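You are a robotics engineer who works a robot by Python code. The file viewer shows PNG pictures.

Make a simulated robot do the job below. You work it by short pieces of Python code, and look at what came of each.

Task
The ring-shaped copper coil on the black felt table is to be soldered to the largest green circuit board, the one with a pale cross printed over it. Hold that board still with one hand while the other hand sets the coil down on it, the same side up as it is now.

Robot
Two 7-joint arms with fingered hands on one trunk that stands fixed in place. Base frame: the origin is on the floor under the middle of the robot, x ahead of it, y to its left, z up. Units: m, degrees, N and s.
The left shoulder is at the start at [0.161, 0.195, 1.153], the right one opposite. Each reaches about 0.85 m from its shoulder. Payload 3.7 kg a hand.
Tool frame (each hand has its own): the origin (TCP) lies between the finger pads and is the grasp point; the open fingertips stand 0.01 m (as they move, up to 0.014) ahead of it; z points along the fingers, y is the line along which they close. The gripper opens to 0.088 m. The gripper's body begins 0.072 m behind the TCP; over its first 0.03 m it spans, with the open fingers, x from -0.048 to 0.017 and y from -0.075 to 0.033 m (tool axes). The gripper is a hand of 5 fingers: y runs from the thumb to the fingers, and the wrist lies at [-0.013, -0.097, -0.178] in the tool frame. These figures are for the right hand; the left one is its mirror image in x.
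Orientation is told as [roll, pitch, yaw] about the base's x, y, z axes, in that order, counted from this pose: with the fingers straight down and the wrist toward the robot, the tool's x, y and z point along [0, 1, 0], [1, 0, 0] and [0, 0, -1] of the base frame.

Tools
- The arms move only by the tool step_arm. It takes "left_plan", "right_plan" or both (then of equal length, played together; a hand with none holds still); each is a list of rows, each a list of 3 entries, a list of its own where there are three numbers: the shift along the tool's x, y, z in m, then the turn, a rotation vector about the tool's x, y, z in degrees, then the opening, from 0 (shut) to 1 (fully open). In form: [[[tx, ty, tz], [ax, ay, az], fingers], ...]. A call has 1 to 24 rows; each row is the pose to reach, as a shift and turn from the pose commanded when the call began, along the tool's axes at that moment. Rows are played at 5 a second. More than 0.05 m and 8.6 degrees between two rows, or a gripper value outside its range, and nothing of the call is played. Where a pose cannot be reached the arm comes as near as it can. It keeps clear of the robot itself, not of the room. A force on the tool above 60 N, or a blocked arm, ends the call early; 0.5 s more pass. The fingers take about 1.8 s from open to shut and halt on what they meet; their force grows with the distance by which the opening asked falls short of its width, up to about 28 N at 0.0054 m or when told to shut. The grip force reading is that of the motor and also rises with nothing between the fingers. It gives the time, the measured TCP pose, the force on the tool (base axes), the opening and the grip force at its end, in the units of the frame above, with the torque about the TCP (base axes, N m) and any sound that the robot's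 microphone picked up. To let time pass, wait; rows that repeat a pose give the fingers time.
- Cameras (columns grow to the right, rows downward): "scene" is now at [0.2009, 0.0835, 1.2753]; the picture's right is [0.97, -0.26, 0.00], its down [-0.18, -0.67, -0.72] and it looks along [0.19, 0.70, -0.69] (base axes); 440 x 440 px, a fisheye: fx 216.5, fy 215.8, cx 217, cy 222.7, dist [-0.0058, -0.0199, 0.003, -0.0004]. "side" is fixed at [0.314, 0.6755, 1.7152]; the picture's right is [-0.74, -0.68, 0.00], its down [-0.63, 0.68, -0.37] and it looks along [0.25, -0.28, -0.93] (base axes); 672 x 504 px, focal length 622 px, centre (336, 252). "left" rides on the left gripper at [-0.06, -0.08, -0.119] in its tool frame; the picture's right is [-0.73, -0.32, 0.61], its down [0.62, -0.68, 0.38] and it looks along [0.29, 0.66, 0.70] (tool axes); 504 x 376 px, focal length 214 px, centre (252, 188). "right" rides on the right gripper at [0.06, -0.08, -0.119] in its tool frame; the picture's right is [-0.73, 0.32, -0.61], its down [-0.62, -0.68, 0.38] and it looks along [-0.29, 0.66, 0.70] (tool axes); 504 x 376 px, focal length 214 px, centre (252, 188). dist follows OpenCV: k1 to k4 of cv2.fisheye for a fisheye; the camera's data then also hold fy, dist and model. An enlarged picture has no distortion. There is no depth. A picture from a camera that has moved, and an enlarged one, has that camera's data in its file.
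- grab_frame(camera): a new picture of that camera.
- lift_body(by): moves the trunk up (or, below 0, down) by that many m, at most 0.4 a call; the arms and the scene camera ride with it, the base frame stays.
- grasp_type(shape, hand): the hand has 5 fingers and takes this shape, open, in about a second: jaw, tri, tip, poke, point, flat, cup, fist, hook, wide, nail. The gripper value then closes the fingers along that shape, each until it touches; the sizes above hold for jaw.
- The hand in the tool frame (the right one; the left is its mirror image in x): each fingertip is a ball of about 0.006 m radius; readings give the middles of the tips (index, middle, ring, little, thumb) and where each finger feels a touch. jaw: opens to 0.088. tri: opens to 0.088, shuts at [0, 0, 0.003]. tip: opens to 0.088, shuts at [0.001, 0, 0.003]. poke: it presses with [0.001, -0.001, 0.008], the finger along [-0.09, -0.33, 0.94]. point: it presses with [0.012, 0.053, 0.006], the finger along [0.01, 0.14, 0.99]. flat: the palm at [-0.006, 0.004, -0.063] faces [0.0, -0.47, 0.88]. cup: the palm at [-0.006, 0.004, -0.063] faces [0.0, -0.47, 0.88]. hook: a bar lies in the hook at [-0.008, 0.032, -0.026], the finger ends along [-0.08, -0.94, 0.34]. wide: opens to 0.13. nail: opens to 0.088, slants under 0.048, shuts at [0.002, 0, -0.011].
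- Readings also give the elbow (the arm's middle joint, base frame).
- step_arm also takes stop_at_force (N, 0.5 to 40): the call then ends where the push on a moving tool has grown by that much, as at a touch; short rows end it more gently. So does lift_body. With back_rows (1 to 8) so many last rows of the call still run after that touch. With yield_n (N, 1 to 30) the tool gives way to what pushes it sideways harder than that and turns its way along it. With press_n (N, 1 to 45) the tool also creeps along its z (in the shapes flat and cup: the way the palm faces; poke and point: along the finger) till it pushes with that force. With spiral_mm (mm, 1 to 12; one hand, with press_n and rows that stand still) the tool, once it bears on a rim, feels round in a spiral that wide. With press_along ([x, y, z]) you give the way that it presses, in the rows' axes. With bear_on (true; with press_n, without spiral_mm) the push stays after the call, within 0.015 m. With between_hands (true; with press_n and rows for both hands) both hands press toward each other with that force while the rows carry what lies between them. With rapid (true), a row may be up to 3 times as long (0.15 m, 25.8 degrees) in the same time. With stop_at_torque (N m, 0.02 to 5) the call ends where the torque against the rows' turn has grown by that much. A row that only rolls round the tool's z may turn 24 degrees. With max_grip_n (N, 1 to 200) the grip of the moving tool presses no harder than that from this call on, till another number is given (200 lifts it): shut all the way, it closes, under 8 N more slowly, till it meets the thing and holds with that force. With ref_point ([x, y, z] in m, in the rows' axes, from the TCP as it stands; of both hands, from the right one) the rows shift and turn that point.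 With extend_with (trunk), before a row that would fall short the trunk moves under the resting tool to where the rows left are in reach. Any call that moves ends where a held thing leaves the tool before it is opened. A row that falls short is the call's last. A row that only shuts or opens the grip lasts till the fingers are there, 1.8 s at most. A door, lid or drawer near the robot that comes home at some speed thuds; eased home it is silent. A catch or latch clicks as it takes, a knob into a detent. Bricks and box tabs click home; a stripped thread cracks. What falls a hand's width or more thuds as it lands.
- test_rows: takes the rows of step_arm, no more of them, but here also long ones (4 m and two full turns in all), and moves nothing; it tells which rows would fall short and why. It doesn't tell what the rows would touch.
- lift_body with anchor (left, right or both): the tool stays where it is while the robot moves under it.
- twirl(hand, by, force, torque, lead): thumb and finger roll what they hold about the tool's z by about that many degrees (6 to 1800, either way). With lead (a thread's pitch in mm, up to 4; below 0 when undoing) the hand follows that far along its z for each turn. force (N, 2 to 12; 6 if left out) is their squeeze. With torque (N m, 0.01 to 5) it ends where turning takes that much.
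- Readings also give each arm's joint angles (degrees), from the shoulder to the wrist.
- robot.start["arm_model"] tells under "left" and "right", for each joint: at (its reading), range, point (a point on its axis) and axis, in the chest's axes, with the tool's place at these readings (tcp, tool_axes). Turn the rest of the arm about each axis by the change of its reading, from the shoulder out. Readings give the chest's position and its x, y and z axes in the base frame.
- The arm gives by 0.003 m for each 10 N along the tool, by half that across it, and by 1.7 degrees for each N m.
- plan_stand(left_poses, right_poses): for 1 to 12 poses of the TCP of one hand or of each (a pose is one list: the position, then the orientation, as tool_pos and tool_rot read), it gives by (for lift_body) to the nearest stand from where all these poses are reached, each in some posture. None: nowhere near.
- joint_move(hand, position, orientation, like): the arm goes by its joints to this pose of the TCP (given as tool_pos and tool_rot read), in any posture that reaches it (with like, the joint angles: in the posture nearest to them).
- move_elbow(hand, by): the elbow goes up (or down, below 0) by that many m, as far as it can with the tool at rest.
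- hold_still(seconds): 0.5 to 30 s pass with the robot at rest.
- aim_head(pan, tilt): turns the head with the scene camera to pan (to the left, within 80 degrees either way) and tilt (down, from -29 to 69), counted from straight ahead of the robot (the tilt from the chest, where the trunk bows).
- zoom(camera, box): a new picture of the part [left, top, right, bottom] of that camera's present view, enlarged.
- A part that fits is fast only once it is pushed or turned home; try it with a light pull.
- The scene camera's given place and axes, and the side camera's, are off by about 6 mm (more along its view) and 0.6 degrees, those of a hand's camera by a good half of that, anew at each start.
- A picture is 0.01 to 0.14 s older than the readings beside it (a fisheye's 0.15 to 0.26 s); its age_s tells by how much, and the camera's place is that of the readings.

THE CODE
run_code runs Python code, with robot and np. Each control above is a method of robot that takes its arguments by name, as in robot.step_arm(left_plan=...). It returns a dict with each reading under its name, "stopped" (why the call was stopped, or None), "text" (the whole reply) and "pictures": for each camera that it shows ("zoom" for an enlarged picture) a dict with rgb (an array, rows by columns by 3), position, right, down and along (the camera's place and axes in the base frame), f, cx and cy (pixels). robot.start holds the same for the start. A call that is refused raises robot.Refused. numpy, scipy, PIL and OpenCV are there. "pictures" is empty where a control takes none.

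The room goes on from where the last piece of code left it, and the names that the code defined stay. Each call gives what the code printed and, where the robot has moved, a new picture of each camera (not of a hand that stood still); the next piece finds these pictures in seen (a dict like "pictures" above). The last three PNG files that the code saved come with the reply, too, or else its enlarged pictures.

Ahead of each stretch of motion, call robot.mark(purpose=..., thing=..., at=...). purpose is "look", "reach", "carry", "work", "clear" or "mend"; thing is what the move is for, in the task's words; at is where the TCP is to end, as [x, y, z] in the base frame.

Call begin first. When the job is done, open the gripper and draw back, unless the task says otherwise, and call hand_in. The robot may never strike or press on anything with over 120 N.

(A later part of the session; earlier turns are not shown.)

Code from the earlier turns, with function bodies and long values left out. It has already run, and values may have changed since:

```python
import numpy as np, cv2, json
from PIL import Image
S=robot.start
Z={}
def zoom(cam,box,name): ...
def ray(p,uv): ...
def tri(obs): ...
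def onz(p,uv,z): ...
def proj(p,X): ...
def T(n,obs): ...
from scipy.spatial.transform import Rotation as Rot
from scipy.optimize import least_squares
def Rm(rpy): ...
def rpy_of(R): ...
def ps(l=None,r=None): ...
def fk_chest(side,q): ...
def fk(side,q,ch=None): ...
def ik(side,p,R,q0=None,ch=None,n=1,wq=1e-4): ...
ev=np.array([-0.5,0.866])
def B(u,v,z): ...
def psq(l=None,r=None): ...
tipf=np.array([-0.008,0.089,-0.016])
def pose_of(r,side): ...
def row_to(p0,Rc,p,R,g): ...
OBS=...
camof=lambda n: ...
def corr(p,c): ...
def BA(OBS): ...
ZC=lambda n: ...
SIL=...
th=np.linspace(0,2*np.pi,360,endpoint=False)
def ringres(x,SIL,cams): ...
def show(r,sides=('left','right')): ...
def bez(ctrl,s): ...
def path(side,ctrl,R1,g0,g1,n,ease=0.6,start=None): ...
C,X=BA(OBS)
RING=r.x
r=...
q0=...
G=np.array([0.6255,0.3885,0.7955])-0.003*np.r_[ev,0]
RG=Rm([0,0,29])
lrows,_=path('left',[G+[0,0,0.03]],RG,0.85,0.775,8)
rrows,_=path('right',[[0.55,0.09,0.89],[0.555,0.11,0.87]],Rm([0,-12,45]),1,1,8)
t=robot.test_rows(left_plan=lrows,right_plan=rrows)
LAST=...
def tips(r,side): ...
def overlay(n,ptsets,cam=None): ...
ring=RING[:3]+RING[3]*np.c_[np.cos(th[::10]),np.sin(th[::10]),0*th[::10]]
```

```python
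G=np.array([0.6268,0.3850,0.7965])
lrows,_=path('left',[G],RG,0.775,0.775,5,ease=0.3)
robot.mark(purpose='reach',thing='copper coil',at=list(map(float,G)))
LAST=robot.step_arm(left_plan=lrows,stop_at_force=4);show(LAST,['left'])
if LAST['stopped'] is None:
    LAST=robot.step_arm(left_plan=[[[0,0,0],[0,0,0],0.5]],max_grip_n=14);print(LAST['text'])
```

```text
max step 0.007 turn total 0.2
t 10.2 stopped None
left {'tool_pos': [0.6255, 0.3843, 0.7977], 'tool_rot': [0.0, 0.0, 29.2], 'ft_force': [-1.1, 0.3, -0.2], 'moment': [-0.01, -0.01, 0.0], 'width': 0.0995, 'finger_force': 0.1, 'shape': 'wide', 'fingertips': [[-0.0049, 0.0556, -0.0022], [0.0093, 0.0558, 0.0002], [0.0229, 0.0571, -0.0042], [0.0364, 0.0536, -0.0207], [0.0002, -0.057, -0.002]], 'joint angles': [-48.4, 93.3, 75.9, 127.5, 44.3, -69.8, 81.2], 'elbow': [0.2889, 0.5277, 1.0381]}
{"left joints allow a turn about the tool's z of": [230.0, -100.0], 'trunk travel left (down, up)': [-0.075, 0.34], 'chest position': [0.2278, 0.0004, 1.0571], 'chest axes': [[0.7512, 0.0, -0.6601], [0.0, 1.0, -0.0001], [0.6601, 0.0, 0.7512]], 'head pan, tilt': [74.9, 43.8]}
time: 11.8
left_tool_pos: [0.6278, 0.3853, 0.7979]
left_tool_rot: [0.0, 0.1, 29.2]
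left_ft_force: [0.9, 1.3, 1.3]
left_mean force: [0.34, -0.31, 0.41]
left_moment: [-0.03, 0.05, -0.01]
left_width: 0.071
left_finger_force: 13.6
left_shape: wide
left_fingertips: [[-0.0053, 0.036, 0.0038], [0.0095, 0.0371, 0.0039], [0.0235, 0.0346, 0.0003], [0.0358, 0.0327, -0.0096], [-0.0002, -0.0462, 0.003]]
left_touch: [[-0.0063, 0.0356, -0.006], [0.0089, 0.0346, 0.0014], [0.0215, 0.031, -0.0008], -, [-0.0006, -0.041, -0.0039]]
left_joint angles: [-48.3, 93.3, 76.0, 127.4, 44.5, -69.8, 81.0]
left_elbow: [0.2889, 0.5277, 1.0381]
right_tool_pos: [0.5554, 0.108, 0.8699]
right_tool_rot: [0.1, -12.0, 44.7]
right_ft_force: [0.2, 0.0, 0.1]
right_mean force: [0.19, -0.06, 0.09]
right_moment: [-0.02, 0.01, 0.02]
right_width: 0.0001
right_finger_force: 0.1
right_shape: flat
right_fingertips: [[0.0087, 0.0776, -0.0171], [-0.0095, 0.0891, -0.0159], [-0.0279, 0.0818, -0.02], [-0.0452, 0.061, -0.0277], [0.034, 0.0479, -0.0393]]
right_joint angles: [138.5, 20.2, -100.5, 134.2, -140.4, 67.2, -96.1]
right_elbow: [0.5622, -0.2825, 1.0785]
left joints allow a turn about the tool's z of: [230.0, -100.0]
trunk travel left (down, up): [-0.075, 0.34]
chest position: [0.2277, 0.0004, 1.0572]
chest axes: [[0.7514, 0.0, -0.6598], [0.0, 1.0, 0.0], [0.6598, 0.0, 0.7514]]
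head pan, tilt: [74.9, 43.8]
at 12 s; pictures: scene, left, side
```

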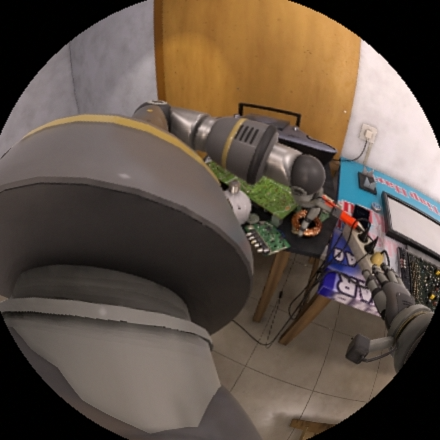

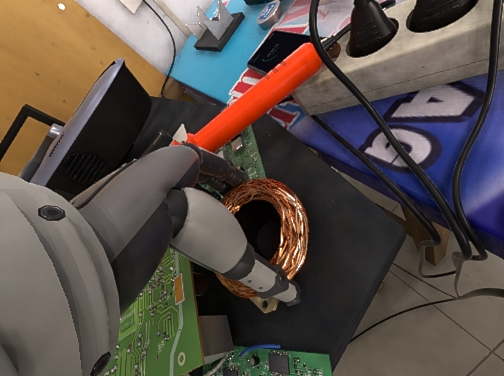

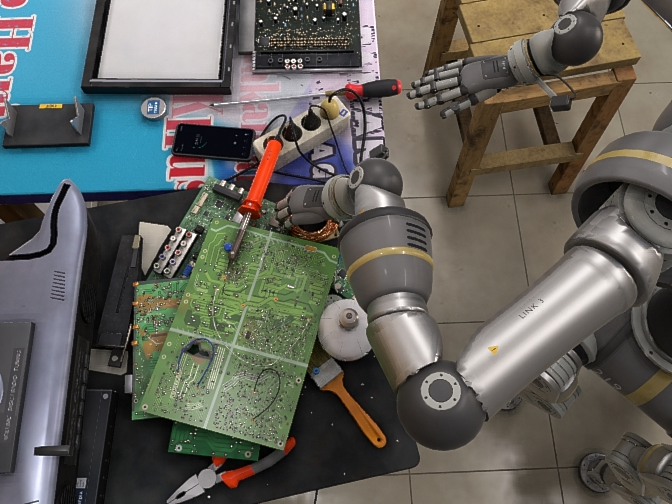

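```python
GRASP=LAST
zoom('left',[180,150,350,320],'l9');zoom('right',[140,30,240,125],'r9');zoom('scene',[285,195,335,245],'c9')
for n in ('l9','r9','c9'): overlay(n,[(ring,(0,255,255),2),(tips(LAST,'left'),(255,0,255),5)])
```

```text
l9 {'position': array([0.5866, 0.2937, 0.9175]), 'right': array([ 0.0734, -0.7922, -0.6059]), 'down': array([-0.9003,  0.2088, -0.3819]), 'along': array([ 0.4291,  0.5735, -0.6978]), 'f': 473.5, 'cx': 223.2, 'cy': 84.0, 'age_s': 0.028, 'rgb': (376, 504, 3)}
r9 {'position': array([0.4404, 0.0781, 0.9684]), 'right': array([ 0.6475, -0.3825,  0.6591]), 'down': array([ 0.0201, -0.856 , -0.5165]), 'along': array([ 0.7618,  0.3478, -0.5465]), 'f': 847.3, 'cx': 497.4, 'cy': 625.3, 'age_s': 0.029, 'rgb': (376, 504, 3)}
c9 {'position': array([0.3056, 0.0834, 1.1569]), 'right': array([ 9.653e-01, -2.612e-01,  1.000e-04]), 'down': array([-0.1808, -0.6686, -0.7213]), 'along': array([ 0.1884,  0.6963, -0.6926]), 'f': 1528.9, 'cx': -497.6, 'cy': 241.5, 'age_s': 0.169, 'rgb': (440, 440, 3)}
at 12 s; pictures: l9.png, r9.png, c9.png
```

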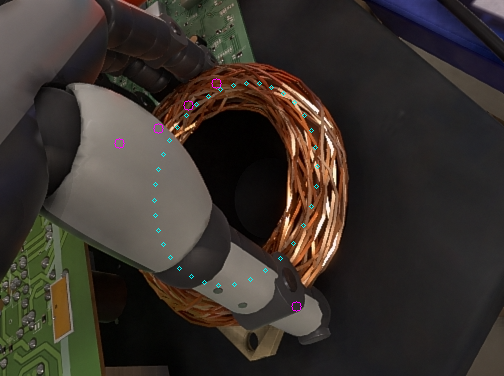

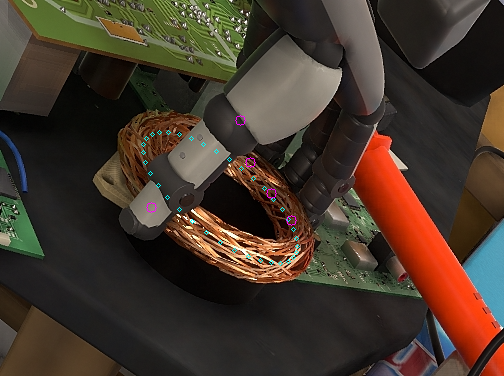

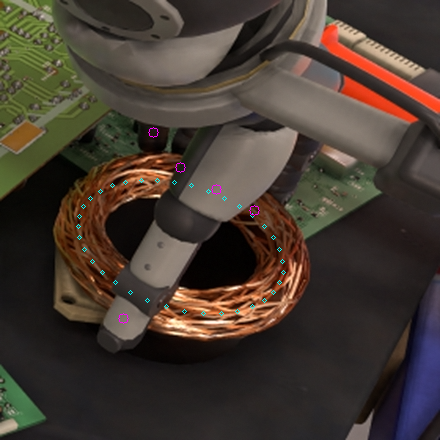

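```python
names=['pad','ring','corner','blob','orange1','orange2','orange3','farring','blue1','wwend']
A=np.array([[1,*X[n][:2]] for n in names]);zz=np.array([X[n][2] for n in names])
PL=np.linalg.lstsq(A,zz,rcond=None)[0];print(PL,(A@PL-zz).round(4))
zb=lambda x,y:PL[0]+PL[1]*x+PL[2]*y
def ortho(n,x0,x1,y0,y1,res=0.0004):
    xs=np.arange(x1,x0,-res);ys=np.arange(y1,y0,-res);XX,YY=np.meshgrid(xs,ys,indexing='ij')
    uv=proj(ZC(n),np.c_[XX.ravel(),YY.ravel(),zb(XX,YY).ravel()]).astype(np.float32)
    im=cv2.remap(Z[n]['rgb'],uv[:,0].reshape(XX.shape),uv[:,1].reshape(XX.shape),cv2.INTER_CUBIC)
    f=lambda x,y:(int((y1-y)/res),int((x1-x)/res))
    for x in np.arange(0.45,0.76,0.05):
        cv2.line(im,f(x,y0),f(x,y0+0.006),(255,255,0),1);cv2.putText(im,'%.2f'%x,f(x,y0+0.025),0,0.4,(255,255,0))
    for y in np.arange(0.35,0.71,0.05):
        cv2.line(im,f(x0,y),f(x0+0.006,y),(255,255,0),1);cv2.putText(im,'%.2f'%y,f(x0+0.008,y),0,0.4,(255,255,0))
    return im,f
im,f=ortho('s2',0.46,0.74,0.36,0.68)
c=(0.572,0.538)
cv2.circle(im,f(*c),int(0.03/0.0004),(255,0,0),1);cv2.circle(im,f(*c),int(0.042/0.0004),(255,128,0),1)
Image.fromarray(im).save('ortho.png')
print('plate',onz(ZC('s4'),(130,345),0.788).round(4),onz(ZC('s4'),(330,390),0.788).round(4),onz(ZC('s4'),(458,335),0.788).round(4))
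print('edge',onz(ZC('s4'),(0,320),0.814).round(4),onz(ZC('s4'),(467,433),0.814).round(4))
```

```text
[ 0.8091498  -0.02800822  0.05145198] [-0.0007  0.0003 -0.0001 -0.0003  0.0002  0.0002  0.0005  0.0002 -0.0006
  0.0003]
plate [0.6376 0.4346 0.788 ] [0.5912 0.4085 0.788 ] [0.5777 0.3747 0.788 ]
edge [0.6572 0.4588 0.814 ] [0.5505 0.4011 0.814 ]
at 12 s; pictures: ortho.png
```

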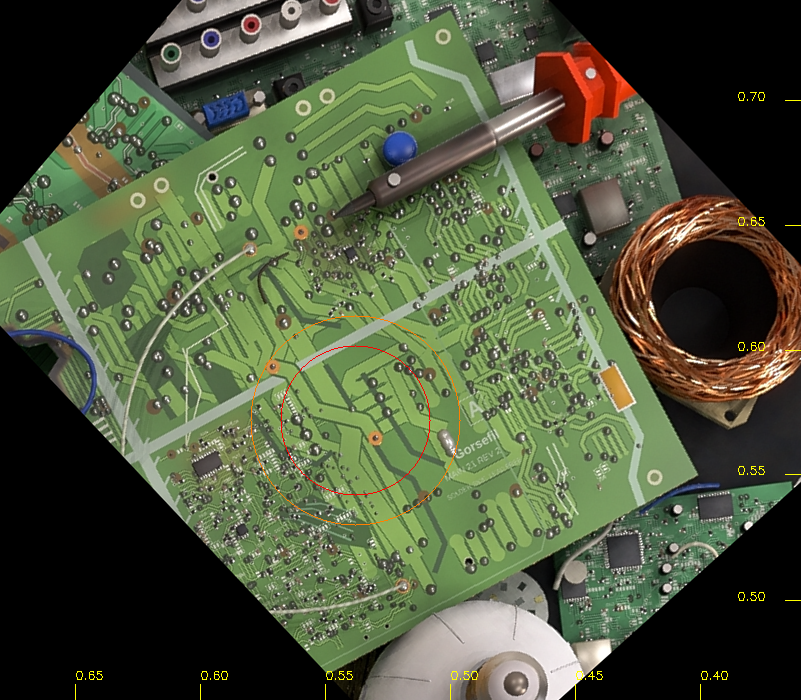

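```python
p0,Rc=pose_of(LAST,'left');e3=np.r_[ev,0]
lrows,ps_=path('left',[p0+[0,0,0.008]-0.012*e3,p0+[0,0,0.03]-0.02*e3,p0+[0,0,0.08]-0.006*e3],Rc,0.5,0.5,7,ease=0.7)
print([(p-p0).round(4).tolist() for p,_ in ps_])
robot.mark(purpose='carry',thing='copper coil',at=[0.568,0.538,0.85])
LAST=robot.step_arm(left_plan=lrows);print(LAST['text'])
zoom('left',[180,150,350,320],'l10');zoom('right',[130,0,270,110],'r10');zoom('scene',[280,170,350,240],'c10')
```

```text
max step 0.0162 turn total 0.0
[[0.0026, -0.0044, 0.0046], [0.0054, -0.0093, 0.0153], [0.0067, -0.0115, 0.0302], [0.0064, -0.0111, 0.0465], [0.0052, -0.0091, 0.0615], [0.0039, -0.0067, 0.0733], [0.003, -0.0052, 0.08]]
time: 13.8
left_tool_pos: [0.6293, 0.3799, 0.8775]
left_tool_rot: [0.0, 0.0, 29.3]
left_ft_force: [0.0, 0.0, -1.8]
left_moment: [-0.01, -0.03, -0.01]
left_width: 0.0709
left_finger_force: 14.0
left_shape: wide
left_fingertips: [[-0.0052, 0.0372, 0.0036], [0.0095, 0.0371, 0.0039], [0.0243, 0.0339, -0.0002], [0.0357, 0.0322, -0.0098], [0.0008, -0.0452, 0.003]]
left_touch: [[-0.0051, 0.0361, -0.0064], [0.0082, 0.0341, 0.0026], [0.0211, 0.0307, -0.0012], -, [-0.0005, -0.0399, -0.0022]]
left_joint angles: [-38.2, 92.9, 81.1, 128.9, 56.1, -79.5, 74.1]
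left_elbow: [0.2911, 0.5254, 1.0465]
right_tool_pos: [0.5556, 0.1081, 0.8697]
right_tool_rot: [0.1, -12.0, 44.7]
right_ft_force: [0.1, 0.4, 0.8]
right_moment: [-0.02, 0.02, -0.01]
right_width: 0.0001
right_finger_force: 0.0
right_shape: flat
right_fingertips: [[0.0087, 0.0776, -0.0171], [-0.0095, 0.0891, -0.0159], [-0.0279, 0.0818, -0.02], [-0.0452, 0.061, -0.0277], [0.034, 0.0479, -0.0393]]
right_joint angles: [138.5, 20.2, -100.4, 134.2, -140.4, 67.2, -96.1]
right_elbow: [0.5622, -0.2825, 1.0785]
left joints allow a turn about the tool's z of: [230.0, -100.0]
trunk travel left (down, up): [-0.075, 0.34]
chest position: [0.228, 0.0005, 1.0571]
chest axes: [[0.7511, -0.0001, -0.6602], [0.0, 1.0, -0.0001], [0.6602, 0.0001, 0.7511]]
head pan, tilt: [74.9, 43.8]
l10 {'position': array([0.5888, 0.2891, 0.9969]), 'right': array([ 0.0748, -0.7905, -0.6078]), 'down': array([-0.8996,  0.2096, -0.3832]), 'along': array([ 0.4303,  0.5755, -0.6955]), 'f': 473.5, 'cx': 223.2, 'cy': 84.0, 'age_s': 0.03, 'rgb': (376, 504, 3)}
r10 {'position': array([0.4406, 0.0782, 0.9683]), 'right': array([ 0.6477, -0.3825,  0.659 ]), 'down': array([ 0.0198, -0.8561, -0.5164]), 'along': array([ 0.7617,  0.3476, -0.5468]), 'f': 731.8, 'cx': 429.7, 'cy': 642.6, 'age_s': 0.031, 'rgb': (376, 504, 3)}
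c10 {'position': array([0.3059, 0.0836, 1.1567]), 'right': array([ 9.653e-01, -2.612e-01, -1.000e-04]), 'down': array([-0.181 , -0.6687, -0.7212]), 'along': array([ 0.1883,  0.6962, -0.6928]), 'f': 1027.4, 'cx': -309.1, 'cy': 320.8, 'age_s': 0.171, 'rgb': (440, 440, 3)}
at 14 s; pictures: scene, left, side, l10.png, r10.png, c10.png
```

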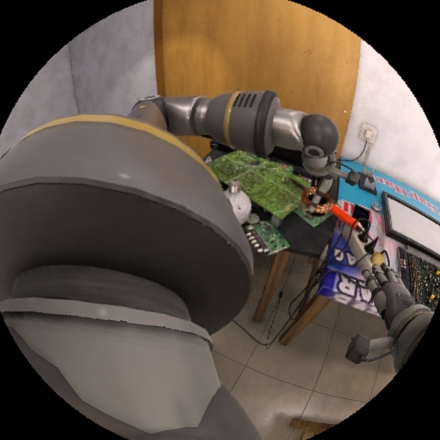

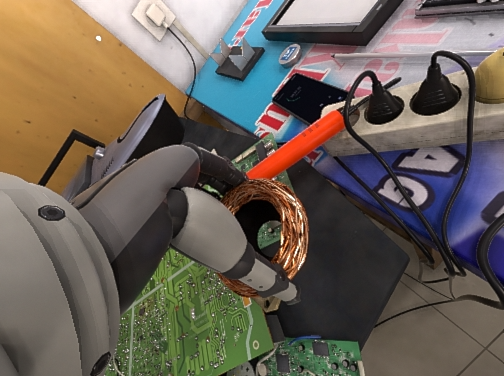

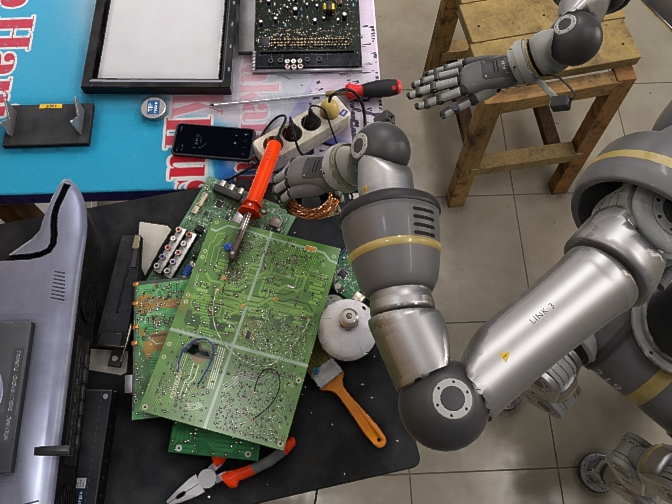

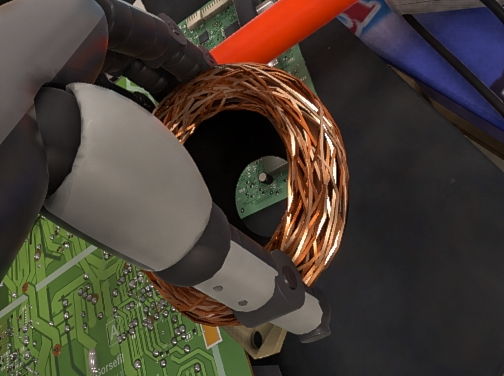

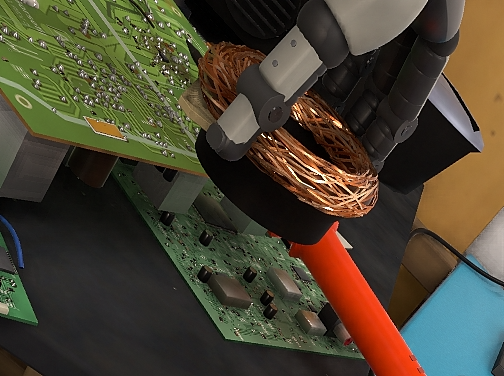

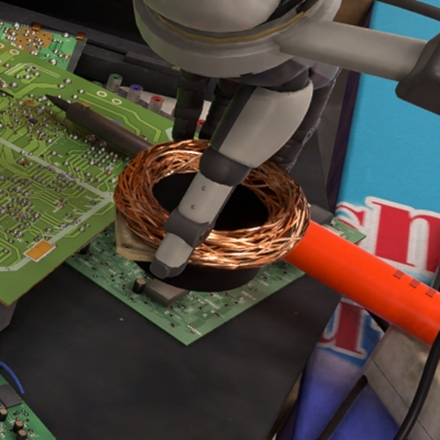

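```python
CH=(np.array(LAST['chest position']),np.array(LAST['chest axes']).T)
O=np.array([0.5505,0.4011]);eu=np.array([0.879,0.476]);ev=np.array([-0.476,0.879])
nb=np.array([-PL[1],-PL[2],1]);nb/=np.linalg.norm(nb)
Rt=Rot.align_vectors([nb],[[0,0,1]])[0].as_matrix()
RP=Rt@Rm([0,0,0]);LP=np.array([0.568,0.538,0.0]);LP[2]=zb(*LP[:2])+0.060
ft=np.array(LAST['right_fingertips'])
RH=Rt@Rm([4,-14,74]);print('rpy',rpy_of(RH),rpy_of(RP))
m=B(0.036,0.032,0);m[2]=zb(*m[:2])+0.006
PH=m-RH@ft[1];tp=PH+ft@RH.T
print('PH',PH,'tip heights',(tp[:,2]-zb(tp[:,0],tp[:,1])).round(4),'uv',np.c_[(tp[:,:2]-O)@eu,(tp[:,:2]-O)@ev].round(3))
e,q=ik('right',PH,RH,q0=[127,-19,-105,85,-135,40,-121])[0];print(e,q.round(0))
e,q=ik('left',LP,RP,q0=LAST['left_joint angles'])[0];print(e,q.round(0),fk('left',q)[2][[3,4,5]].round(3))
lrows,lp=path('left',[[0.61,0.43,0.90],[0.575,0.52,0.905],LP],RP,0.5,0.5,12,ease=0.8)
rrows,rp=path('right',[[0.55,0.25,0.865],PH+[0,-0.02,0.06],PH+[0,0,0.018]],RH,1,1,12,ease=0.8)
print(robot.test_rows(left_plan=lrows,right_plan=rrows)['text'])
p0,Rc=pose_of(LAST,'right')
print(robot.test_rows(right_plan=rrows+[row_to(p0,Rc,PH-[0,0,0.01],RH,1)])['text'])
```

```text
rpy [  6.45128955 -16.37587062  73.3575672 ] [2.94538414 1.60221489 0.04119401]
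PH [0.5328626  0.37165415 0.78298302] tip heights [0.0056 0.006  0.007  0.0082 0.0217] uv [[ 0.015  0.036]
 [ 0.036  0.032]
 [ 0.044  0.013]
 [ 0.041 -0.015]
 [-0.026  0.027]]
3.097436795620492e-08 [ 125.  -17. -106.   83. -132.   29. -126.]
1.5275458415502476e-07 [-32.  72.  81. 110.  84. -63.   1.] [[0.171 0.521 1.017]
 [0.27  0.548 1.03 ]
 [0.476 0.541 1.062]]
max step 0.0203 turn total 29.5
max step 0.0326 turn total 31.1
every row is in reach
left fingertips at the last pose, as now bent (base frame): [[0.606, 0.533, 0.875], [0.606, 0.547, 0.875], [0.603, 0.561, 0.88], [0.601, 0.573, 0.89], [0.524, 0.538, 0.878]]
right fingertips at the last pose, as now bent (base frame): [[0.544, 0.441, 0.84], [0.565, 0.447, 0.84], [0.581, 0.435, 0.84], [0.593, 0.408, 0.84], [0.513, 0.413, 0.855]]
every row is in reach
right fingertips at the last pose, as now bent (base frame): [[0.544, 0.441, 0.812], [0.565, 0.447, 0.812], [0.581, 0.435, 0.812], [0.593, 0.408, 0.812], [0.513, 0.413, 0.827]]
at 14 s; pictures: scene, side
```

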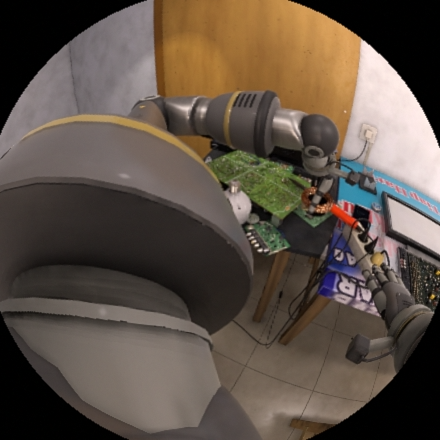

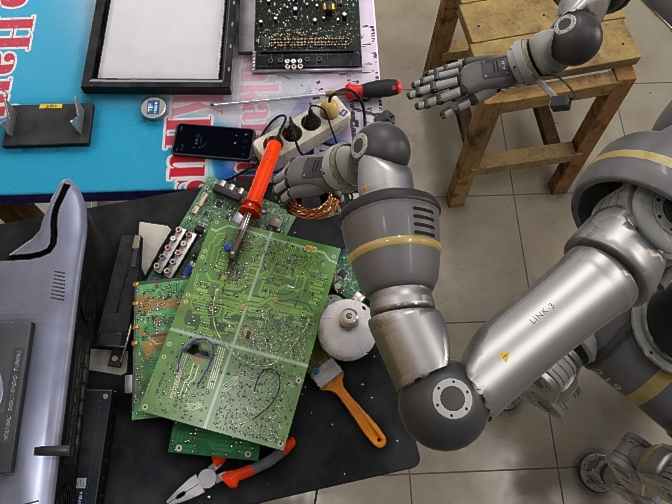

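```python
robot.mark(purpose='carry',thing='copper coil',at=list(map(float,LP)))
LAST=robot.step_arm(left_plan=lrows,right_plan=rrows);print(LAST['text'])
print(tips(LAST,'right').round(4))
zoom('side',[220,190,420,340],'s11');zoom('scene',[225,160,325,260],'c11');zoom('left',[150,130,430,340],'l11')
```

```text
time: 16.6
left_tool_pos: [0.5682, 0.5382, 0.8799]
left_tool_rot: [3.1, 1.6, 0.0]
left_ft_force: [0.0, -0.6, -2.0]
left_moment: [-0.03, 0.02, 0.0]
left_width: 0.0711
left_finger_force: 14.2
left_shape: wide
left_fingertips: [[-0.0046, 0.0357, 0.0024], [0.0095, 0.0371, 0.0039], [0.0234, 0.0339, 0.0001], [0.0357, 0.0322, -0.0098], [-0.0002, -0.0462, 0.0036]]
left_touch: [[-0.0052, 0.035, -0.0056], [0.0091, 0.0333, 0.0026], [0.0213, 0.0311, -0.001], -, [0.0005, -0.0408, -0.0016]]
left_joint angles: [-33.4, 71.9, 81.5, 109.7, 83.7, -62.2, 1.5]
left_elbow: [0.1706, 0.5206, 1.0221]
right_tool_pos: [0.5297, 0.3745, 0.8015]
right_tool_rot: [6.4, -16.6, 73.4]
right_ft_force: [-0.7, 0.2, 0.1]
right_moment: [0.01, 0.01, 0.02]
right_width: 0.0001
right_finger_force: 0.0
right_shape: flat
right_fingertips: [[0.0087, 0.0776, -0.0171], [-0.0095, 0.0891, -0.0159], [-0.0279, 0.0818, -0.02], [-0.0452, 0.061, -0.0277], [0.034, 0.0479, -0.0393]]
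right_joint angles: [114.3, -14.9, -93.2, 83.8, -131.0, 39.8, -141.2]
right_elbow: [0.5428, -0.0795, 0.9539]
left joints allow a turn about the tool's z of: [170.0, -110.0]
right joints allow a turn about the tool's z of: [40.0, -10.0]
trunk travel left (down, up): [-0.075, 0.34]
chest position: [0.226, 0.0013, 1.0584]
chest axes: [[0.7534, -0.0001, -0.6575], [0.0, 1.0, -0.0002], [0.6575, 0.0002, 0.7534]]
head pan, tilt: [74.9, 43.8]
[[0.543  0.4428 0.8409]
 [0.5636 0.4491 0.8411]
 [0.5794 0.4365 0.8409]
 [0.5906 0.4106 0.8405]
 [0.5111 0.4152 0.8562]]
s11 {'position': array([0.314 , 0.6755, 1.7152]), 'right': array([-0.7377, -0.6751,  0.    ]), 'down': array([-0.6265,  0.6845, -0.3728]), 'along': array([ 0.2517, -0.275 , -0.9279]), 'f': 2088.9, 'cx': 389.8, 'cy': 208.3, 'age_s': 0.071, 'rgb': (504, 672, 3)}
c11 {'position': array([0.305 , 0.0837, 1.158 ]), 'right': array([ 9.653e-01, -2.611e-01, -2.000e-04]), 'down': array([-0.181 , -0.6688, -0.7211]), 'along': array([ 0.1882,  0.6961, -0.6928]), 'f': 832.2, 'cx': -31.0, 'cy': 277.3, 'age_s': 0.174, 'rgb': (440, 440, 3)}
l11 {'position': array([0.4924, 0.4721, 0.9996]), 'right': array([-0.3395, -0.6931, -0.6358]), 'down': array([-0.6902,  0.6429, -0.3324]), 'along': array([ 0.6391,  0.326 , -0.6966]), 'f': 383.3, 'cx': 184.0, 'cy': 103.8, 'age_s': 0.033, 'rgb': (376, 504, 3)}
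at 17 s; pictures: scene, right, left, side, s11.png, c11.png, l11.png
```

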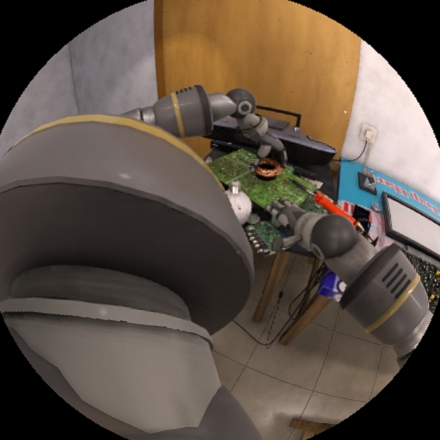

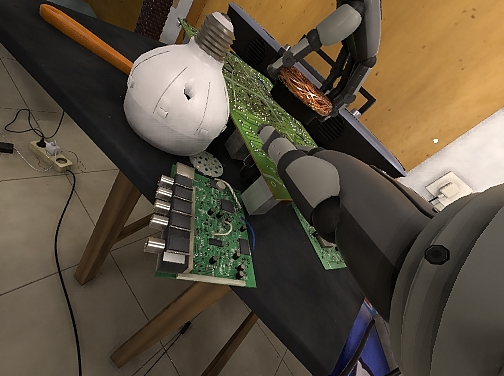

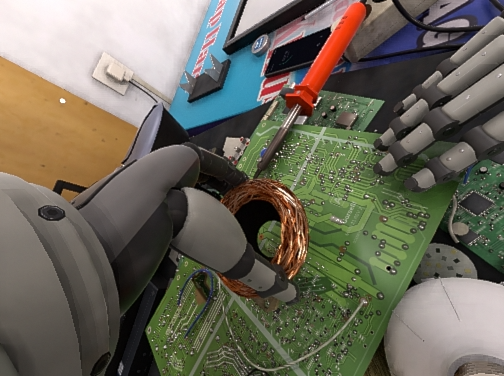

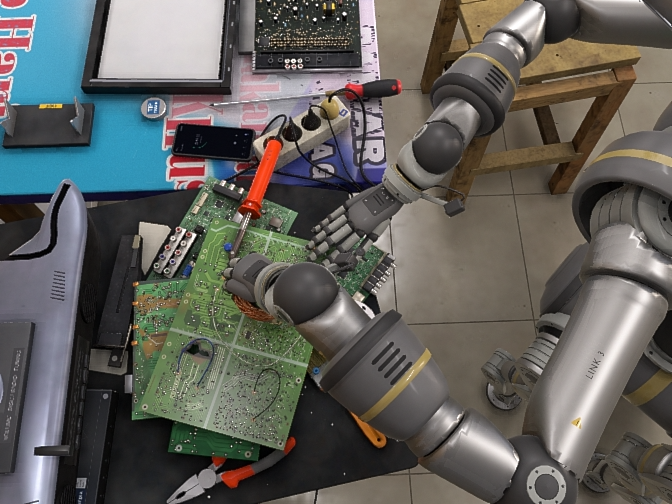

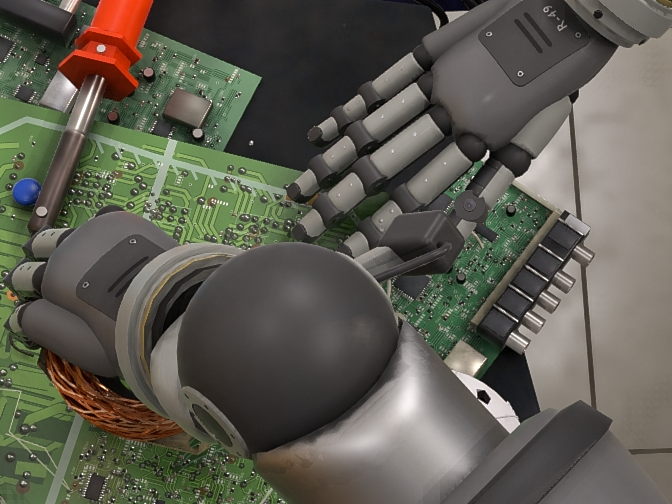

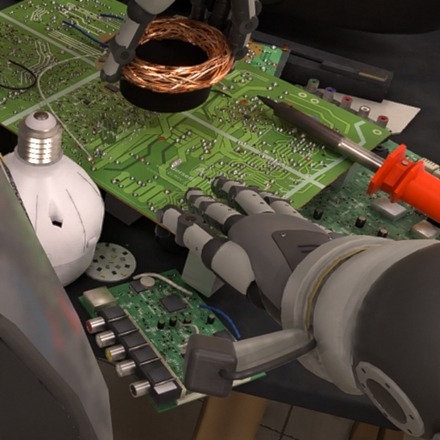

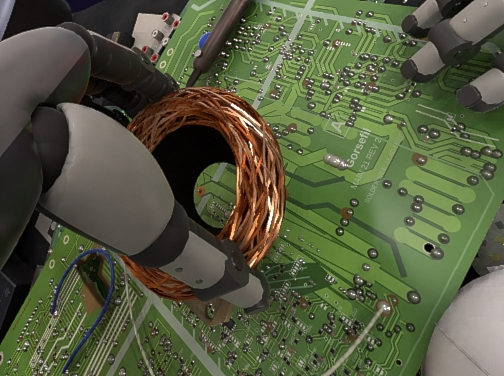

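```python
p0,Rc=pose_of(LAST,'right')
rrows=[row_to(p0,Rc,p0+np.array([0.002,-0.001,-0.026])*k/5,Rc,1) for k in range(1,6)]
robot.mark(purpose='reach',thing='largest green circuit board',at=list(map(float,PH)))
LAST=robot.step_arm(right_plan=rrows,stop_at_force=2);print(LAST['text'])
tp=tips(LAST,'right');print(tp.round(4),(tp[:,2]-zb(tp[:,0],tp[:,1])).round(4))
```

```text
time: 17.4
left_tool_pos: [0.568, 0.5381, 0.8808]
left_tool_rot: [3.1, 1.6, 0.0]
left_ft_force: [0.1, 0.2, -0.2]
left_moment: [0.03, -0.03, 0.05]
left_width: 0.0641
left_finger_force: 0.1
left_shape: wide
left_fingertips: [[-0.0048, 0.0379, 0.0032], [0.0094, 0.0386, 0.004], [0.023, 0.0399, -0.0001], [0.0361, 0.0389, -0.012], [-0.0007, -0.0382, 0.0034]]
left_joint angles: [-33.3, 72.0, 81.6, 109.7, 83.7, -62.3, 1.6]
left_elbow: [0.1706, 0.5206, 1.0221]
right_tool_pos: [0.5295, 0.374, 0.8008]
right_tool_rot: [6.2, -16.6, 73.5]
right_ft_force: [-0.8, 0.1, 0.7]
right_moment: [-0.02, 0.01, -0.03]
right_width: 0.0001
right_finger_force: 0.1
right_shape: flat
right_fingertips: [[0.0087, 0.0776, -0.0171], [-0.0095, 0.0891, -0.0159], [-0.0279, 0.0818, -0.02], [-0.0452, 0.061, -0.0277], [0.034, 0.0479, -0.0393]]
right_joint angles: [114.2, -14.9, -93.3, 83.9, -131.4, 39.8, -140.9]
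right_elbow: [0.5428, -0.0811, 0.9531]
right joints allow a turn about the tool's z of: [40.0, -10.0]
trunk travel left (down, up): [-0.076, 0.34]
chest position: [0.2257, 0.0011, 1.0585]
chest axes: [[0.7537, 0.0, -0.6572], [0.0, 1.0, 0.0], [0.6572, 0.0, 0.7537]]
head pan, tilt: [74.9, 43.8]
stopped in row 2 (left hand): the held thing left the tool; the commanded pose is now the measured one
[[0.5426 0.4423 0.8402]
 [0.5633 0.4487 0.8404]
 [0.5791 0.4361 0.8403]
 [0.5902 0.4102 0.8399]
 [0.5107 0.4147 0.8554]] [0.0235 0.024  0.025  0.0262 0.0393]
at 17 s; pictures: scene, left, side
```

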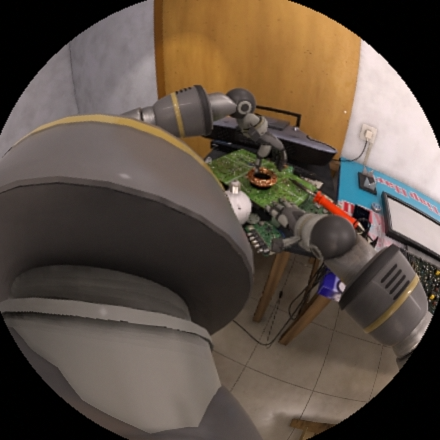

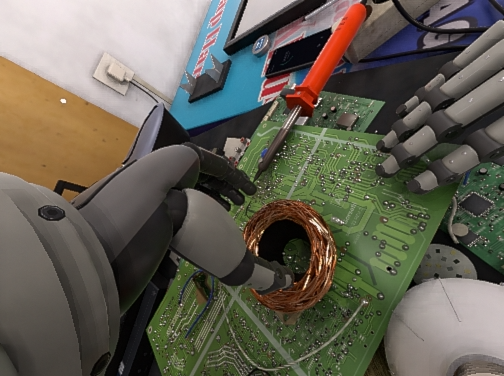

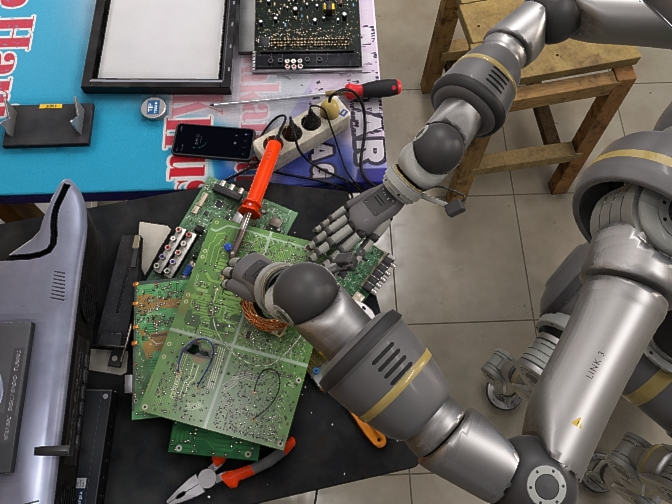

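```python
zoom('left',[210,165,370,345],'l12');zoom('scene',[235,150,295,210],'c12');zoom('right',[230,50,370,170],'r12')
```

```text
l12 {'position': array([0.4922, 0.4725, 1.0009]), 'right': array([-0.339 , -0.6933, -0.6359]), 'down': array([-0.6904,  0.6426, -0.3324]), 'along': array([ 0.639 ,  0.3262, -0.6966]), 'f': 447.2, 'cx': 172.6, 'cy': 48.0, 'age_s': 0.047, 'rgb': (376, 504, 3)}
c12 {'position': array([0.3046, 0.0834, 1.1582]), 'right': array([ 9.653e-01, -2.611e-01,  1.000e-04]), 'down': array([-0.1808, -0.6686, -0.7213]), 'along': array([ 0.1885,  0.6963, -0.6926]), 'f': 1416.7, 'cx': -118.0, 'cy': 522.8, 'age_s': 0.188, 'rgb': (440, 440, 3)}
r12 {'position': array([0.454 , 0.2794, 0.896 ]), 'right': array([ 0.801 , -0.0701,  0.5946]), 'down': array([ 0.4058, -0.6666, -0.6253]), 'along': array([ 0.4402,  0.7422, -0.5055]), 'f': 670.8, 'cx': 101.6, 'cy': 432.4, 'age_s': 0.015, 'rgb': (376, 504, 3)}
at 17 s; pictures: l12.png, c12.png, r12.png
```

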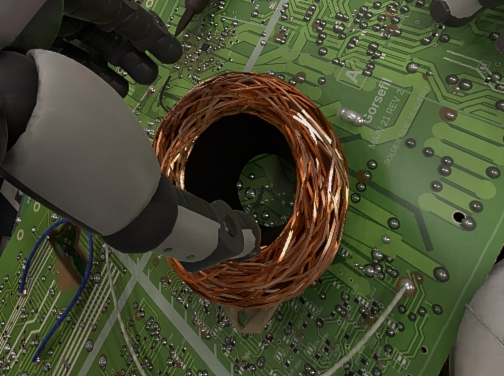

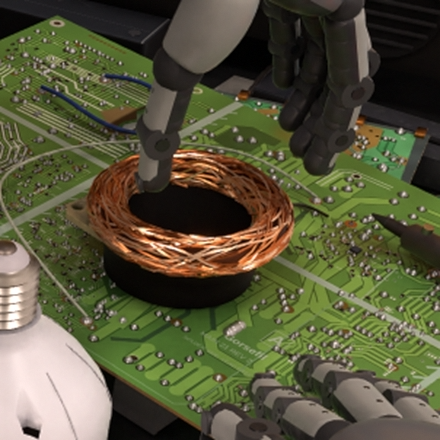

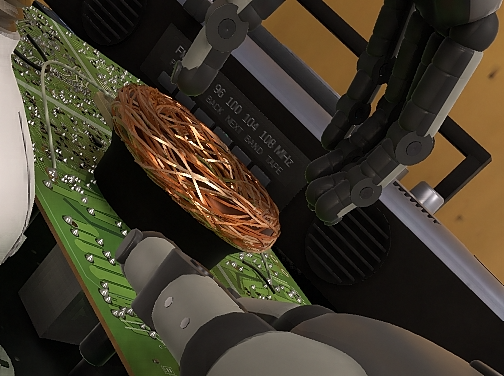

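```python
SIL2={'l12':dict(o=[(152,160),(165,115),(200,83),(245,71),(295,85),(332,125),(349,185),(340,245),(310,290),(260,307),(210,298),(175,270)],i=[(183,175),(195,138),(220,115),(250,111),(280,135),(297,180),(292,220),(272,243)]),
'c12':dict(o=[(87,205),(100,175),(130,157),(195,148),(245,163),(280,190),(294,225),(280,255),(245,273),(190,277),(135,262),(100,235)],i=[(129,205),(175,186),(215,192),(248,212),(245,232),(205,236),(160,229)]),
'r12':dict(o=[(111,108),(122,86),(150,86),(195,113),(240,158),(272,200),(279,230),(268,250),(240,249),(190,218),(145,175),(118,135)],i=[])}
r=least_squares(lambda x:ringres(x,SIL2,ZC),[0.555,0.538,0.85,0.0334,0.0081,0,0],x_scale=0.01,loss='soft_l1')
print(r.x.round(4),np.std(r.fun));RING2=r.x
for nm,cam in (('corr',ZC),('raw',lambda n:Z[n])):
    r=least_squares(lambda x:ringres(np.r_[x,0.0334,0.0081,RING2[5:]],{'l12':SIL2['l12']},cam),RING2[:3],x_scale=0.01);print(nm,r.x.round(4),np.std(r.fun))
    r=least_squares(lambda x:ringres(np.r_[x,0.0334,0.0081,RING2[5:]],{k:SIL2[k] for k in('l12','r12')},cam),RING2[:3],x_scale=0.01);print(nm,'l+r',r.x.round(4),np.std(r.fun))
print('plate hole',tri([(ZC('l12'),(243,317)),(ZC('c12'),(77,207))]))
print('wwend',tri([(ZC('l12'),(409,285)),(ZC('c12'),(90,323)),(ZC('r12'),(53,172))]),X['wwend'])
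# board / iron shift in the fixed camera
a=cv2.cvtColor(S['pictures']['side']['rgb'],cv2.COLOR_RGB2GRAY).astype(np.float32)
def shifts(pic):
    b=cv2.cvtColor(pic['rgb'],cv2.COLOR_RGB2GRAY).astype(np.float32)
    for n,(x0,y0,x1,y1) in dict(board_far=(150,350,290,430),board_top=(190,225,222,290),iron=(235,140,290,220)).items():
        print(n,np.round(cv2.phaseCorrelate(a[y0:y1,x0:x1],b[y0:y1,x0:x1])[0],2))
shifts(seen['side'])
# the hold before the slip: ring in the tool frame
for n,sil in (('l9',dict(o=[(230,63),(290,75),(330,115),(348,175),(338,240),(318,280),(190,322),(160,295)],i=[(200,125),(235,109),(270,125),(289,175),(283,220)])),):
    r=least_squares(lambda x:ringres(np.r_[x,0.0334,0.0081,RING[5:]],{n:sil},ZC),RING[:3],x_scale=0.01);p,R=pose_of(GRASP,'left');print(n,(R.T@(r.x-p)).round(4))
```

```text
[ 0.558   0.545   0.8491  0.0348  0.0079  0.017  -0.0307] 0.8228809055182691
corr [0.5548 0.5416 0.8562] 0.8947442171408948
corr l+r [0.5573 0.5437 0.8497] 1.4292220487002738
raw [0.5566 0.5412 0.856 ] 0.953175758799217
raw l+r [0.5586 0.5429 0.851 ] 1.2599933268751056
plate hole (array([0.517 , 0.5676, 0.8447]), [0.0001, 0.0001])
wwend (array([0.505 , 0.5167, 0.8224]), [0.001, 0.0006, 0.0004]) [0.50570096 0.51900936 0.82136443]
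board_far [ 0.03 -0.02]
board_top [-0.17 -0.01]
iron [-0.11  0.01]
l9 [ 0.0048 -0.0039 -0.0008]
at 17 s; pictures: none, as the robot has not moved
```

```python
wc=np.array([(90,323),(60,298),(30,262),(10,225),(4,195),(15,168),(50,149),(100,141),(135,139)],float)
from scipy.interpolate import splprep,splev
tck,_=splprep(wc.T,s=0,k=3);wcs=np.array(splev(np.linspace(0,1,300),tck)).T
W=[]
for uv in [(602,33),(585,62),(560,103),(530,140),(500,168),(470,184),(440,190),(400,183),(360,162)]:
    o,d=ray(ZC('s3'),uv);best=None
    for z in np.arange(0.815,0.87,0.0003):
        p=o+d*(z-o[2])/d[2];e=np.min(np.linalg.norm(wcs-proj(ZC('c12'),p),axis=1))
        if best is None or e<best[0]:best=(e,p)
    p=best[1];W.append(p);v=p[:2]-[0.5575,0.5435]
    print(p.round(4),'h',round(p[2]-zb(*p[:2]),4),'r',np.linalg.norm(v).round(4),'ang',np.degrees(np.arctan2(v[1],v[0])).round(0),round(best[0],1))
W=np.array(W)
overlay('l12',[(W,(255,0,255),3)]);overlay('r12',[(W,(255,0,255),3)])
```

```text
[0.5055 0.5191 0.8213] h -0.0004 r 0.0574 ang -155.0 0.2
[0.502  0.5336 0.8207] h -0.0018 r 0.0564 ang -170.0 0.3
[0.4966 0.5546 0.8234] h -0.0004 r 0.0619 ang 170.0 0.2
[0.4937 0.5758 0.8285] h 0.0036 r 0.0715 ang 153.0 0.1
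[0.4937 0.5936 0.8327] h 0.0068 r 0.0811 ang 142.0 1.8
[0.5013 0.606  0.818 ] h -0.0083 r 0.084 ang 132.0 0.2
[0.5052 0.6177 0.8348] h 0.008 r 0.0908 ang 125.0 0.3
[0.5192 0.6274 0.8372] h 0.0103 r 0.0922 ang 115.0 0.4
[0.5381 0.6327 0.8369] h 0.0103 r 0.0913 ang 102.0 0.4
at 17 s; pictures: l12.png, r12.png
```

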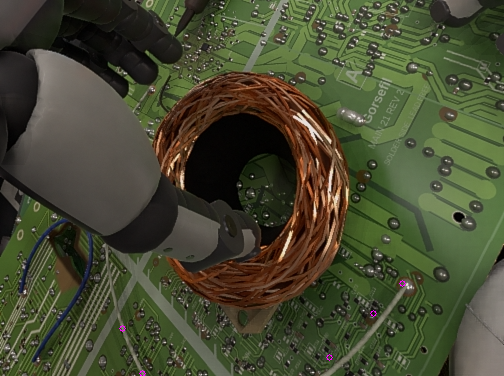

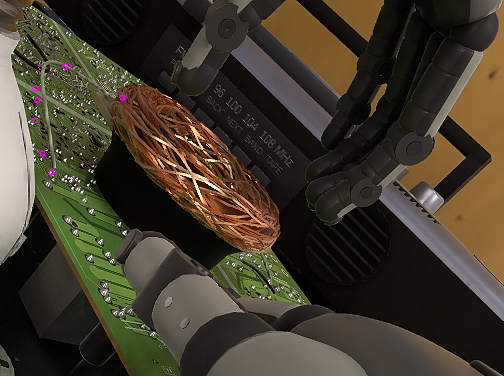

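```python
p0,Rc=pose_of(LAST,'right')
rrows=[row_to(p0,Rc,p0+np.array([0.002,-0.001,-0.026])*k/5,Rc,1) for k in range(1,6)]
robot.mark(purpose='reach',thing='largest green circuit board',at=list(map(float,PH)))
LAST=robot.step_arm(right_plan=rrows,stop_at_force=2.5);print(LAST['text'])
tp=tips(LAST,'right');print(tp.round(4),(tp[:,2]-zb(tp[:,0],tp[:,1])).round(4))
```

```text
time: 19.0
left_tool_pos: [0.5682, 0.538, 0.8808]
left_tool_rot: [3.1, 1.5, 0.1]
left_ft_force: [-0.6, -0.2, 0.3]
left_moment: [-0.02, 0.03, 0.01]
left_width: 0.0657
left_finger_force: 0.0
left_shape: wide
left_fingertips: [[-0.0048, 0.0379, 0.0032], [0.0094, 0.0386, 0.004], [0.023, 0.0399, -0.0001], [0.0365, 0.0405, -0.0127], [-0.0001, -0.0397, 0.0034]]
left_joint angles: [-33.3, 72.0, 81.6, 109.7, 83.7, -62.3, 1.6]
left_elbow: [0.1735, 0.5207, 1.0218]
right_tool_pos: [0.5317, 0.37, 0.7847]
right_tool_rot: [6.3, -17.0, 73.5]
right_ft_force: [0.2, -0.5, 1.2]
right_moment: [0.14, -0.06, -0.01]
right_width: 0.0001
right_finger_force: 0.1
right_shape: flat
right_fingertips: [[0.0098, 0.08, -0.0189], [-0.009, 0.0893, -0.0171], [-0.0284, 0.0833, -0.0209], [-0.0457, 0.0617, -0.0278], [0.034, 0.0479, -0.0393]]
right_touch: [[0.0089, 0.0774, -0.0136], [-0.0091, 0.089, -0.0133], [-0.0289, 0.0826, -0.0159], -, -]
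right_joint angles: [112.5, -14.4, -94.5, 83.3, -133.3, 38.2, -140.8]
right_elbow: [0.5394, -0.0824, 0.941]
right joints allow a turn about the tool's z of: [50.0, -10.0]
trunk travel left (down, up): [-0.076, 0.34]
chest position: [0.2257, 0.001, 1.0585]
chest axes: [[0.7536, 0.0001, -0.6573], [0.0, 1.0, 0.0001], [0.6573, -0.0001, 0.7536]]
head pan, tilt: [74.9, 43.8]
stopped in row 5 (right hand): the force on the tool changed by as much as was asked; the commanded pose now lies on the row's line, as far along as the tool got
[[0.5444 0.44   0.8271]
 [0.565  0.4443 0.8261]
 [0.5821 0.4328 0.8259]
 [0.5931 0.4065 0.8244]
 [0.5129 0.4103 0.8396]] [0.0105 0.0099 0.0108 0.0109 0.0237]
at 19 s; pictures: scene, right, side
```

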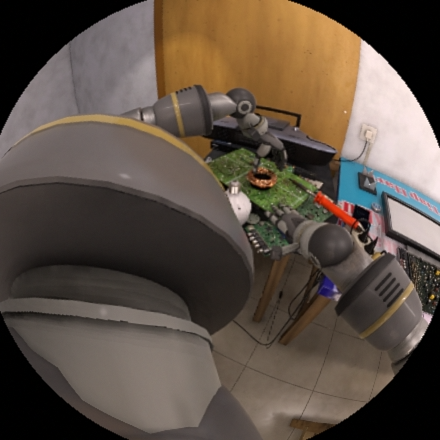

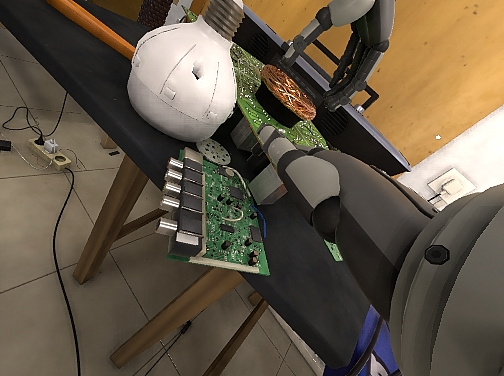

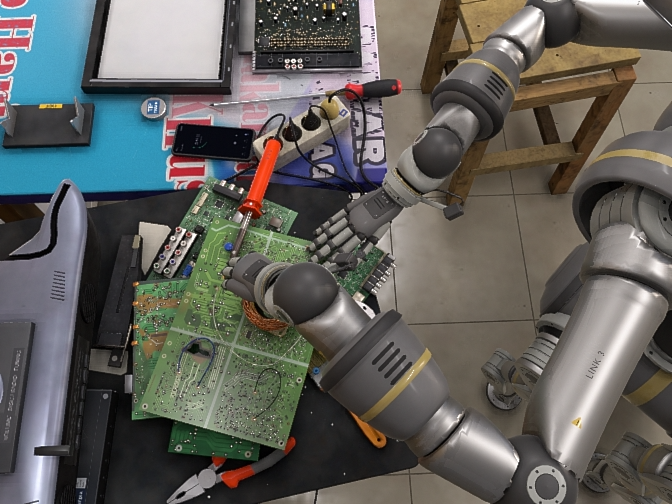

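```python
p0,Rc=pose_of(LAST,'right')
robot.mark(purpose='work',thing='hold the largest green circuit board still',at=list(map(float,p0)))
LAST=robot.step_arm(right_plan=[[[0,0,0],[0,0,0],1]]*5,press_n=6,press_along=list(map(float,Rc.T@(-nb))),bear_on=True);print(LAST['text'])
shifts(robot.grab_frame(camera='side')['pictures']['side'])
```

```text
time: 20.9
left_tool_pos: [0.568, 0.538, 0.881]
left_tool_rot: [3.1, 1.5, 0.1]
left_ft_force: [0.3, -0.2, -0.5]
left_mean force: [-0.2, -0.11, 0.04]
left_moment: [-0.03, 0.0, -0.04]
left_width: 0.0657
left_finger_force: 0.0
left_shape: wide
left_fingertips: [[-0.0048, 0.0379, 0.0032], [0.0094, 0.0386, 0.004], [0.023, 0.0399, -0.0001], [0.0365, 0.0405, -0.0127], [-0.0001, -0.0397, 0.0034]]
left_joint angles: [-33.3, 72.0, 81.6, 109.6, 83.7, -62.3, 1.6]
left_elbow: [0.1735, 0.5207, 1.0218]
right_tool_pos: [0.5325, 0.3706, 0.7803]
right_tool_rot: [6.2, -17.2, 73.5]
right_ft_force: [-1.0, -0.7, 3.6]
right_mean force: [-0.16, -0.72, 3.0]
right_still pressing with: 6
right_moment: [0.26, -0.15, -0.03]
right_width: 0.0001
right_finger_force: 0.0
right_shape: flat
right_fingertips: [[0.0097, 0.0812, -0.0195], [-0.009, 0.0893, -0.0171], [-0.0284, 0.0833, -0.0209], [-0.046, 0.0608, -0.0274], [0.034, 0.0479, -0.0393]]
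right_touch: [-, [-0.0096, 0.0884, -0.0129], [-0.0277, 0.0817, -0.0158], -, -]
right_joint angles: [112.1, -14.5, -94.8, 83.0, -133.8, 37.8, -140.8]
right_elbow: [0.538, -0.0837, 0.9411]
right joints allow a turn about the tool's z of: [50.0, -10.0]
trunk travel left (down, up): [-0.076, 0.34]
chest position: [0.2255, 0.0009, 1.0585]
chest axes: [[0.7538, 0.0002, -0.6571], [0.0, 1.0, 0.0003], [0.6571, -0.0002, 0.7538]]
head pan, tilt: [74.9, 43.8]
board_far [ 1.52 -0.95]
board_top [ 0.1  -0.12]
iron [-0.27 -0.08]
at 21 s; pictures: scene, right, side
```

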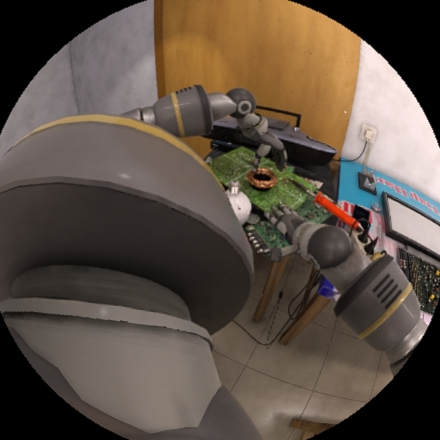

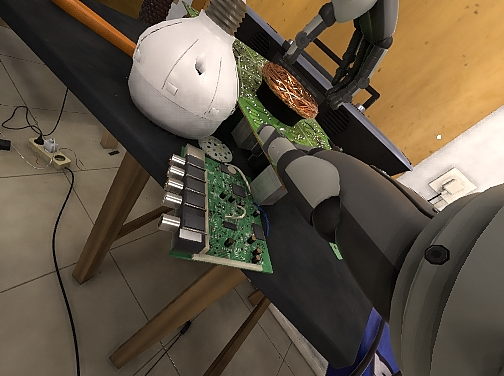

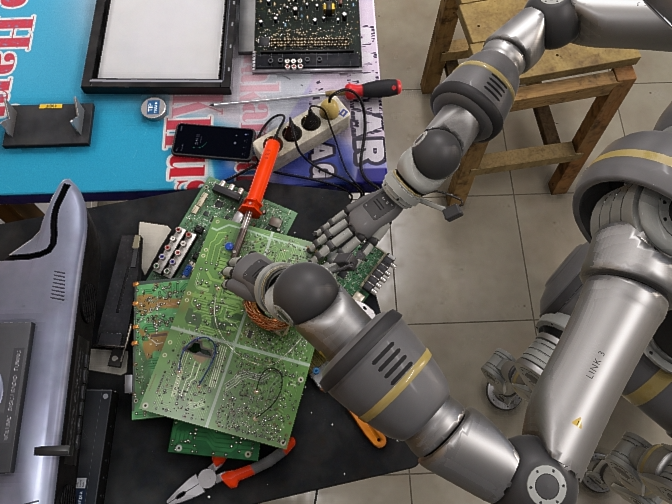

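```python
PRESS1=LAST
zoom('side',[130,310,330,460],'s13');zoom('scene',[200,135,320,255],'c13');zoom('right',[190,100,330,230],'r13')
```

```text
s13 {'position': array([0.314 , 0.6755, 1.7152]), 'right': array([-0.7377, -0.6751,  0.    ]), 'down': array([-0.6265,  0.6845, -0.3728]), 'along': array([ 0.2517, -0.275 , -0.9279]), 'f': 2088.9, 'cx': 692.2, 'cy': -194.9, 'age_s': 0.056, 'rgb': (504, 672, 3)}
c13 {'position': array([0.3044, 0.0832, 1.1583]), 'right': array([ 9.653e-01, -2.612e-01,  3.000e-04]), 'down': array([-0.1806, -0.6684, -0.7215]), 'along': array([ 0.1886,  0.6964, -0.6924]), 'f': 691.2, 'cx': 57.3, 'cy': 326.5, 'age_s': 0.16, 'rgb': (440, 440, 3)}
r13 {'position': array([0.4548, 0.2746, 0.8747]), 'right': array([ 0.7975, -0.0797,  0.5981]), 'down': array([ 0.4089, -0.6576, -0.6328]), 'along': array([ 0.4438,  0.7492, -0.4917]), 'f': 619.2, 'cx': 228.9, 'cy': 254.5, 'age_s': 0.02, 'rgb': (376, 504, 3)}
at 22 s; pictures: s13.png, c13.png, r13.png
```

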